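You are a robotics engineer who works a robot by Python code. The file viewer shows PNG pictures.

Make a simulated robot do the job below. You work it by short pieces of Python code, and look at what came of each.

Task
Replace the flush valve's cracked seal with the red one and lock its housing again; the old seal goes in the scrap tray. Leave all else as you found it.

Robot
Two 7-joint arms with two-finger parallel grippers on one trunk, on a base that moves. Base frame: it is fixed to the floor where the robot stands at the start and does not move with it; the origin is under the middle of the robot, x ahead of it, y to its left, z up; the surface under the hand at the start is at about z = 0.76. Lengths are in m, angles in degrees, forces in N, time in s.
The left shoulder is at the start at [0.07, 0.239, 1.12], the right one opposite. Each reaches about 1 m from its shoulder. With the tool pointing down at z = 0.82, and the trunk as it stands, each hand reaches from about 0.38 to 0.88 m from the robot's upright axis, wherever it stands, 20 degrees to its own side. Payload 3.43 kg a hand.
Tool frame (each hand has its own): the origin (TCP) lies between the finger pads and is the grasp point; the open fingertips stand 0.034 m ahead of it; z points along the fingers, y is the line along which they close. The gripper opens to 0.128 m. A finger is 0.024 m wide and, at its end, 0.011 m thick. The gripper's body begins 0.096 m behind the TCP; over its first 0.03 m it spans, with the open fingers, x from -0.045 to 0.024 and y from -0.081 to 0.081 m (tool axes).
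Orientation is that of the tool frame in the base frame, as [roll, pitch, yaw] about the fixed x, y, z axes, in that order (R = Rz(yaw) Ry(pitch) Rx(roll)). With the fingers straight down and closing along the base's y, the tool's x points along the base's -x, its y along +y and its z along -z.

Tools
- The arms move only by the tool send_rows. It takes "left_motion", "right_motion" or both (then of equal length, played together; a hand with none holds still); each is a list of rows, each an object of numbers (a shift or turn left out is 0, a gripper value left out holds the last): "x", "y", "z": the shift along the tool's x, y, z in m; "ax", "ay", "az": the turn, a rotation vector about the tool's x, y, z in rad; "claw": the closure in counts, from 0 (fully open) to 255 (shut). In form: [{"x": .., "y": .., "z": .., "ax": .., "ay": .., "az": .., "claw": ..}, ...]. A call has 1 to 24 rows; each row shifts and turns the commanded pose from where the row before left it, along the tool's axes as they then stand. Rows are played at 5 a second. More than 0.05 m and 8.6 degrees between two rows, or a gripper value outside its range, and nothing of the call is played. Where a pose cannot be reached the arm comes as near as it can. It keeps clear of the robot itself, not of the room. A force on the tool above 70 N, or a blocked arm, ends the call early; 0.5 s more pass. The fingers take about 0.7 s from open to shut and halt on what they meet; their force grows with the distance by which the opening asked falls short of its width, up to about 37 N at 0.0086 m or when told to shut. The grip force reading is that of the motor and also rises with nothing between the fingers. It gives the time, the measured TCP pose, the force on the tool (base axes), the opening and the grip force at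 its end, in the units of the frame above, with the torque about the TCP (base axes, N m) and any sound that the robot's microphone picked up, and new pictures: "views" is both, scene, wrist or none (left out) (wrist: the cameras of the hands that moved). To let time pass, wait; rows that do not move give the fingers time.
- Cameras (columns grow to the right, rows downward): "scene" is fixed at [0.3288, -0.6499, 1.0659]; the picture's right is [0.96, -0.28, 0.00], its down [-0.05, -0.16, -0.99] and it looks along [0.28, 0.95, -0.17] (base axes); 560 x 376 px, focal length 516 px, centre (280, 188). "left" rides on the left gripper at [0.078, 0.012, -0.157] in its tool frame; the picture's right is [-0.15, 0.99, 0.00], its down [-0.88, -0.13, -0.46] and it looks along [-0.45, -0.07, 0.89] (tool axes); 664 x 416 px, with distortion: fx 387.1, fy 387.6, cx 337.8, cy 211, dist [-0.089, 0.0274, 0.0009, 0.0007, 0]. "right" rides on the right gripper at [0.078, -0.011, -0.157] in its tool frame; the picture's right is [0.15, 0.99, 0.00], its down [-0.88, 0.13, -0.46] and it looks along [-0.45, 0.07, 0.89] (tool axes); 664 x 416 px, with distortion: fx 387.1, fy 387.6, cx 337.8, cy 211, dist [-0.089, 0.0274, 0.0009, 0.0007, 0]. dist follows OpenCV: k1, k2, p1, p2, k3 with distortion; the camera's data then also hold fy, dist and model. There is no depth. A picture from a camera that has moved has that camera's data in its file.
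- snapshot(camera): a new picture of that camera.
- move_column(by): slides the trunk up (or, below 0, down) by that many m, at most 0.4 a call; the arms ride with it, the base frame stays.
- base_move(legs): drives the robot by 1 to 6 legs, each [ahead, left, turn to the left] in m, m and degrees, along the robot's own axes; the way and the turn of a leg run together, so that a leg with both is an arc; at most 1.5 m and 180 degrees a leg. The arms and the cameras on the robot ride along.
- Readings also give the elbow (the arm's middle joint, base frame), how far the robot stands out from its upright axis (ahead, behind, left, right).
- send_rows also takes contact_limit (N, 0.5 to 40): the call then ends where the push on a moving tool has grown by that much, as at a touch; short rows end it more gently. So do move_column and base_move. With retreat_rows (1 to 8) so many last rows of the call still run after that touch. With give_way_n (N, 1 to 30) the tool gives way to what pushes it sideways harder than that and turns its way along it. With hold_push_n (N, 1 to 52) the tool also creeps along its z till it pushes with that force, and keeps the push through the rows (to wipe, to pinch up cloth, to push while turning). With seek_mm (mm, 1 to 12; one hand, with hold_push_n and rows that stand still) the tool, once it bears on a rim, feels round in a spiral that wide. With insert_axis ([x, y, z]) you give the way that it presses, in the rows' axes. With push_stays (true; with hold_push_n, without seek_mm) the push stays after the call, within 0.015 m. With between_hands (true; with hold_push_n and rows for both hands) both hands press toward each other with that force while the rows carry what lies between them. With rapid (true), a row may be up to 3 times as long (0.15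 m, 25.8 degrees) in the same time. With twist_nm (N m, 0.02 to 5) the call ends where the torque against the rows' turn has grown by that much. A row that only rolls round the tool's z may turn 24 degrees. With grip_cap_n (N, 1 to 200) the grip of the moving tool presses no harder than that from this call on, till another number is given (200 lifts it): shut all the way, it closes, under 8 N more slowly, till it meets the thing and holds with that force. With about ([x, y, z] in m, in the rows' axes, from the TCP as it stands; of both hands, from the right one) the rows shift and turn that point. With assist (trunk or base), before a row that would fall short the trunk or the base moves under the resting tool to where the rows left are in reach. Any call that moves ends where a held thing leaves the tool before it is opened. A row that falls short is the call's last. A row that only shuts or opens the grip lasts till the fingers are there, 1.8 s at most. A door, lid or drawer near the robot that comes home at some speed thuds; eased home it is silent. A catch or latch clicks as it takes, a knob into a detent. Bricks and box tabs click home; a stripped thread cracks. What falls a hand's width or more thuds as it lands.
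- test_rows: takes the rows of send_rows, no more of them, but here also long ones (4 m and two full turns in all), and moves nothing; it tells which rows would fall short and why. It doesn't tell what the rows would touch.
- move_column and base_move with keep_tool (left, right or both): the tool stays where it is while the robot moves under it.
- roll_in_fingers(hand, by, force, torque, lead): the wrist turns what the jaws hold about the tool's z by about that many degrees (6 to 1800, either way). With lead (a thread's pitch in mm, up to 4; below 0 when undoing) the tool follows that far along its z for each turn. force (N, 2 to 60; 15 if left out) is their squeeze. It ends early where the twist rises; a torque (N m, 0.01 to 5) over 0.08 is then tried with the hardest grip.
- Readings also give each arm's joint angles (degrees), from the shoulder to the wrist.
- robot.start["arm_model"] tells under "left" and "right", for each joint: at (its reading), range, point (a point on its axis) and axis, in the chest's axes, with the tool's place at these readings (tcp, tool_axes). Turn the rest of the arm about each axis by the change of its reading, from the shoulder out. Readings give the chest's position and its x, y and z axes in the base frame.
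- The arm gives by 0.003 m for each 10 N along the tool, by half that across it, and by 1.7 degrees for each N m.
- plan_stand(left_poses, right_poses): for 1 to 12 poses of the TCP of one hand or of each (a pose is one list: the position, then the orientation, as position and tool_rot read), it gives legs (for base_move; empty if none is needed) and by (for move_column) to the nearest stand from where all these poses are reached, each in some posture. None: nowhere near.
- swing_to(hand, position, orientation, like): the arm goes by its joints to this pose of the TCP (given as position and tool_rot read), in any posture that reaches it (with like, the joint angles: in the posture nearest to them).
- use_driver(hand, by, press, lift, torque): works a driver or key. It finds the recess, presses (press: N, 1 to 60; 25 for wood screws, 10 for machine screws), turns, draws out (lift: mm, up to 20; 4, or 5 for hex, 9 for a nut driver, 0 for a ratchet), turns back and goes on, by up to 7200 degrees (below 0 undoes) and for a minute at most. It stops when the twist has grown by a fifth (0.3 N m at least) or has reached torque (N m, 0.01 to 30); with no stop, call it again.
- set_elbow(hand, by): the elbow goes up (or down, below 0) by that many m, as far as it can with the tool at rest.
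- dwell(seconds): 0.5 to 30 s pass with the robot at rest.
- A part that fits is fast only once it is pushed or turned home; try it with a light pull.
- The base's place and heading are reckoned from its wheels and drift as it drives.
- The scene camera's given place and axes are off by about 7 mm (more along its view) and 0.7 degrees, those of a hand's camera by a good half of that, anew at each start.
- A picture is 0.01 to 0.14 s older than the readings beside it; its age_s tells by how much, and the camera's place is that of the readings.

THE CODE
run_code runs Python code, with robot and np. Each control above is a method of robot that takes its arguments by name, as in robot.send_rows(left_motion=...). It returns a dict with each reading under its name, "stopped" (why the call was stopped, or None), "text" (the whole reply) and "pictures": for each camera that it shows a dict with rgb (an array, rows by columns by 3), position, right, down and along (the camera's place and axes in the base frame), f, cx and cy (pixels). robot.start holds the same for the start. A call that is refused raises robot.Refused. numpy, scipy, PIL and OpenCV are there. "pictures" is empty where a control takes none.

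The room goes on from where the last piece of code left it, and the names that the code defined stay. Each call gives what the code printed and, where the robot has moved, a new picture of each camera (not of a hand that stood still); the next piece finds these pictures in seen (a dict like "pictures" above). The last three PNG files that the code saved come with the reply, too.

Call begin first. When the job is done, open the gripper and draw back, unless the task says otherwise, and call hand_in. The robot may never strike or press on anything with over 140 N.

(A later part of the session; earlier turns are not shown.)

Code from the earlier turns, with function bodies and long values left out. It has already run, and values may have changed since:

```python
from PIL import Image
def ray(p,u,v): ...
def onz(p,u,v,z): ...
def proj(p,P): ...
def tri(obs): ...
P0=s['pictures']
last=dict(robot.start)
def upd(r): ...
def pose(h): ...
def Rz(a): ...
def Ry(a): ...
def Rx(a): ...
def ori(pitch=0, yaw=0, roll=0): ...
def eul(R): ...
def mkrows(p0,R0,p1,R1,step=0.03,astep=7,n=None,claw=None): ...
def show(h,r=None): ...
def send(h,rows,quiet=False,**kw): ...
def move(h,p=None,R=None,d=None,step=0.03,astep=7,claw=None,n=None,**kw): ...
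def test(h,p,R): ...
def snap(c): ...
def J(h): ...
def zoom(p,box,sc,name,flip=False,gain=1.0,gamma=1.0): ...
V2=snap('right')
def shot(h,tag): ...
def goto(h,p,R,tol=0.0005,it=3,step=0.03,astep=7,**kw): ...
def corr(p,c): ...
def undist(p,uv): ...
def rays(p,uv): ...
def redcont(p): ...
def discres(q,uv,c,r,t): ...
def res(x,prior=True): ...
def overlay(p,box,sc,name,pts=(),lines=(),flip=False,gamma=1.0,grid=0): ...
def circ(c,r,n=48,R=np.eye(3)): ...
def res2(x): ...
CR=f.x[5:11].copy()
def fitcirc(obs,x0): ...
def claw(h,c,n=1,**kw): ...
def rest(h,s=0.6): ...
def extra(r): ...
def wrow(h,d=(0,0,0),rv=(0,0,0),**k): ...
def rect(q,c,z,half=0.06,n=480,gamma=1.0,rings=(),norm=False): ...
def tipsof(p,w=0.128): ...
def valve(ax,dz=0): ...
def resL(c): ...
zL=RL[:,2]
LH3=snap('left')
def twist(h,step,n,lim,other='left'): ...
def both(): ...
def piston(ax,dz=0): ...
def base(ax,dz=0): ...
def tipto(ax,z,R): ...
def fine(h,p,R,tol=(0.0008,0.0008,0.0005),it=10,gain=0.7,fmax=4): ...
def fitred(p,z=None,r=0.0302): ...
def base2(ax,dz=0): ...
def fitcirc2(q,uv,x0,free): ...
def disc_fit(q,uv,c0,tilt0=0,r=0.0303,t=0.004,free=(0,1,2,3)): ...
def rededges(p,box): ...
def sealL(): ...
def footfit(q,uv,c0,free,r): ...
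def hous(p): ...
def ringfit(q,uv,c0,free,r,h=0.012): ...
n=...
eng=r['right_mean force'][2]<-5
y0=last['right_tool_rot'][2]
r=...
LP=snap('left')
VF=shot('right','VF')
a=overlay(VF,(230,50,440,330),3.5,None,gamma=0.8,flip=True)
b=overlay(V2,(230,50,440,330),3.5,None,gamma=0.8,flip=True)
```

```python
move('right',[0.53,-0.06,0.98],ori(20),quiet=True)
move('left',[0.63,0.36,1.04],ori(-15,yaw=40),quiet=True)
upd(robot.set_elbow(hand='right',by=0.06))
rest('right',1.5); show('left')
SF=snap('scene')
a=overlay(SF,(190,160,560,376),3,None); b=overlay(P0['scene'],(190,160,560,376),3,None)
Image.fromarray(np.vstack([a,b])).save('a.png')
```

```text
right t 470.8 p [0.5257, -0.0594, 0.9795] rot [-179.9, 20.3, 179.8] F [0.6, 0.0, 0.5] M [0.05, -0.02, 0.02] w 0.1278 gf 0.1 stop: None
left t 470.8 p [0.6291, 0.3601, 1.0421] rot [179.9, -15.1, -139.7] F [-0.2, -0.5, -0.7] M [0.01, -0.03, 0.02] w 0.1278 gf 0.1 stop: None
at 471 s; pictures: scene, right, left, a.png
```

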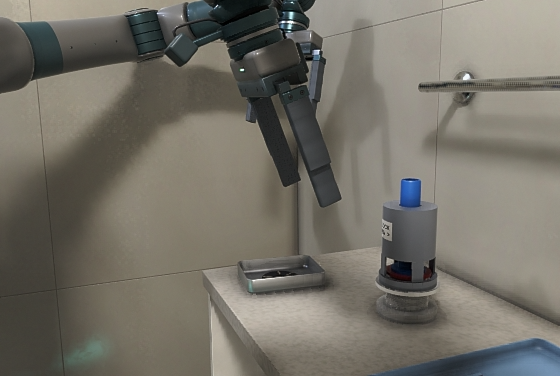

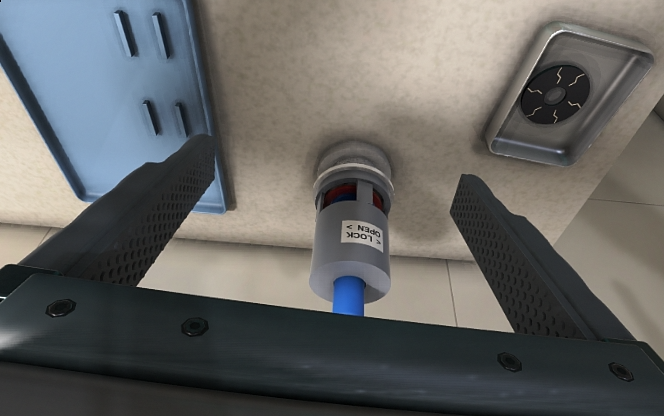

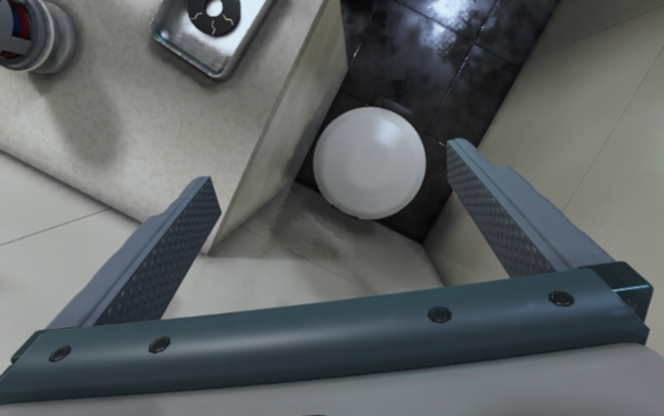

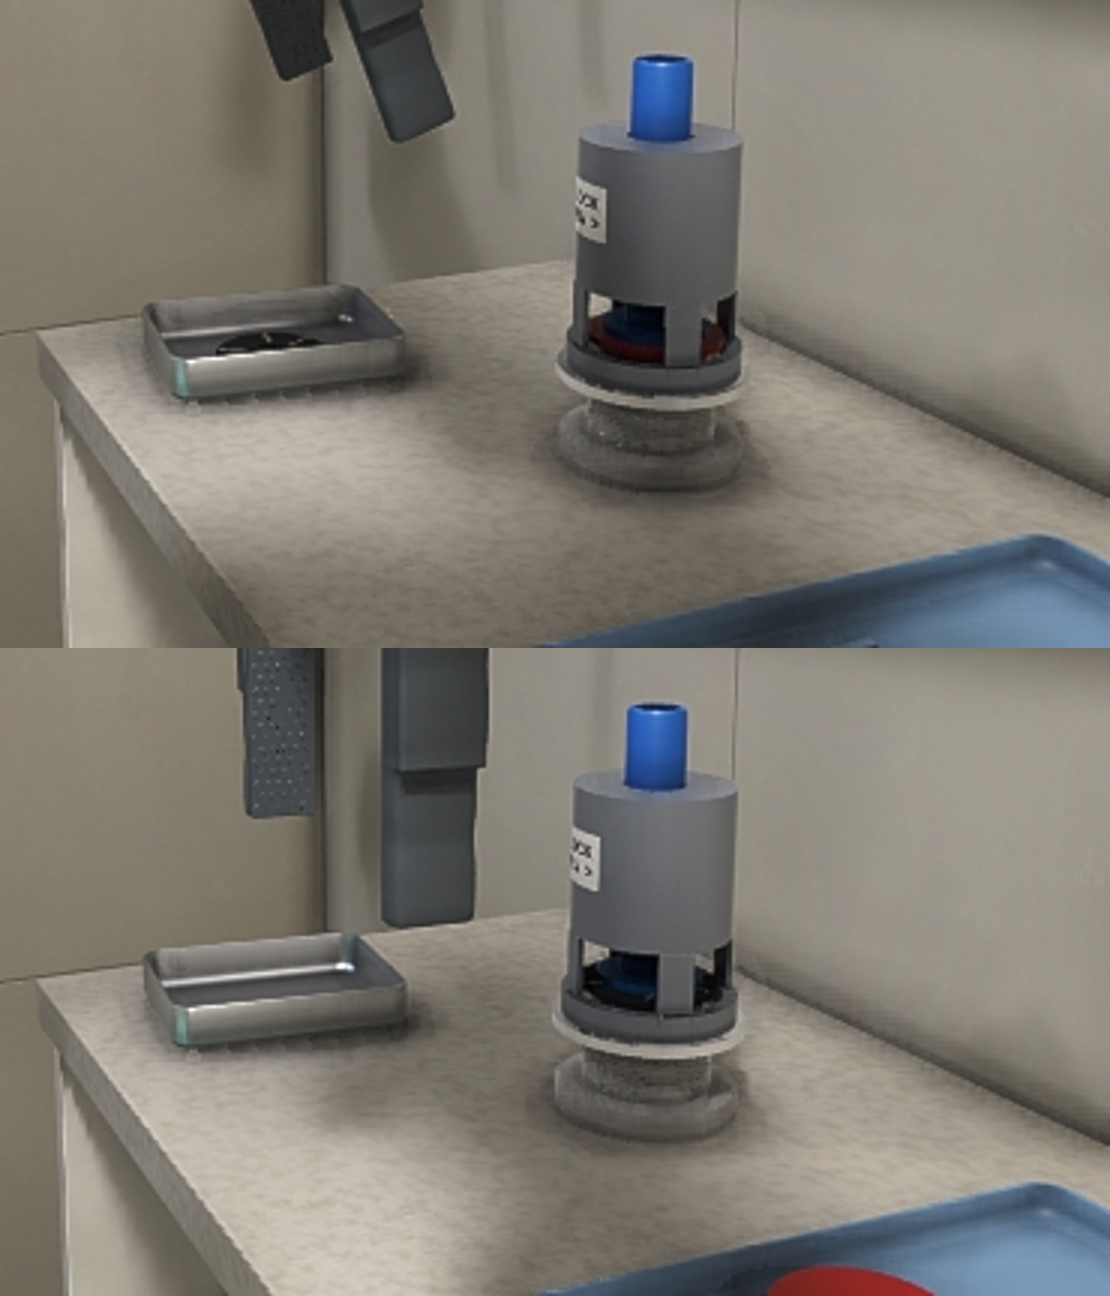

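Request:
hand_in()

```text
Handed in.
```

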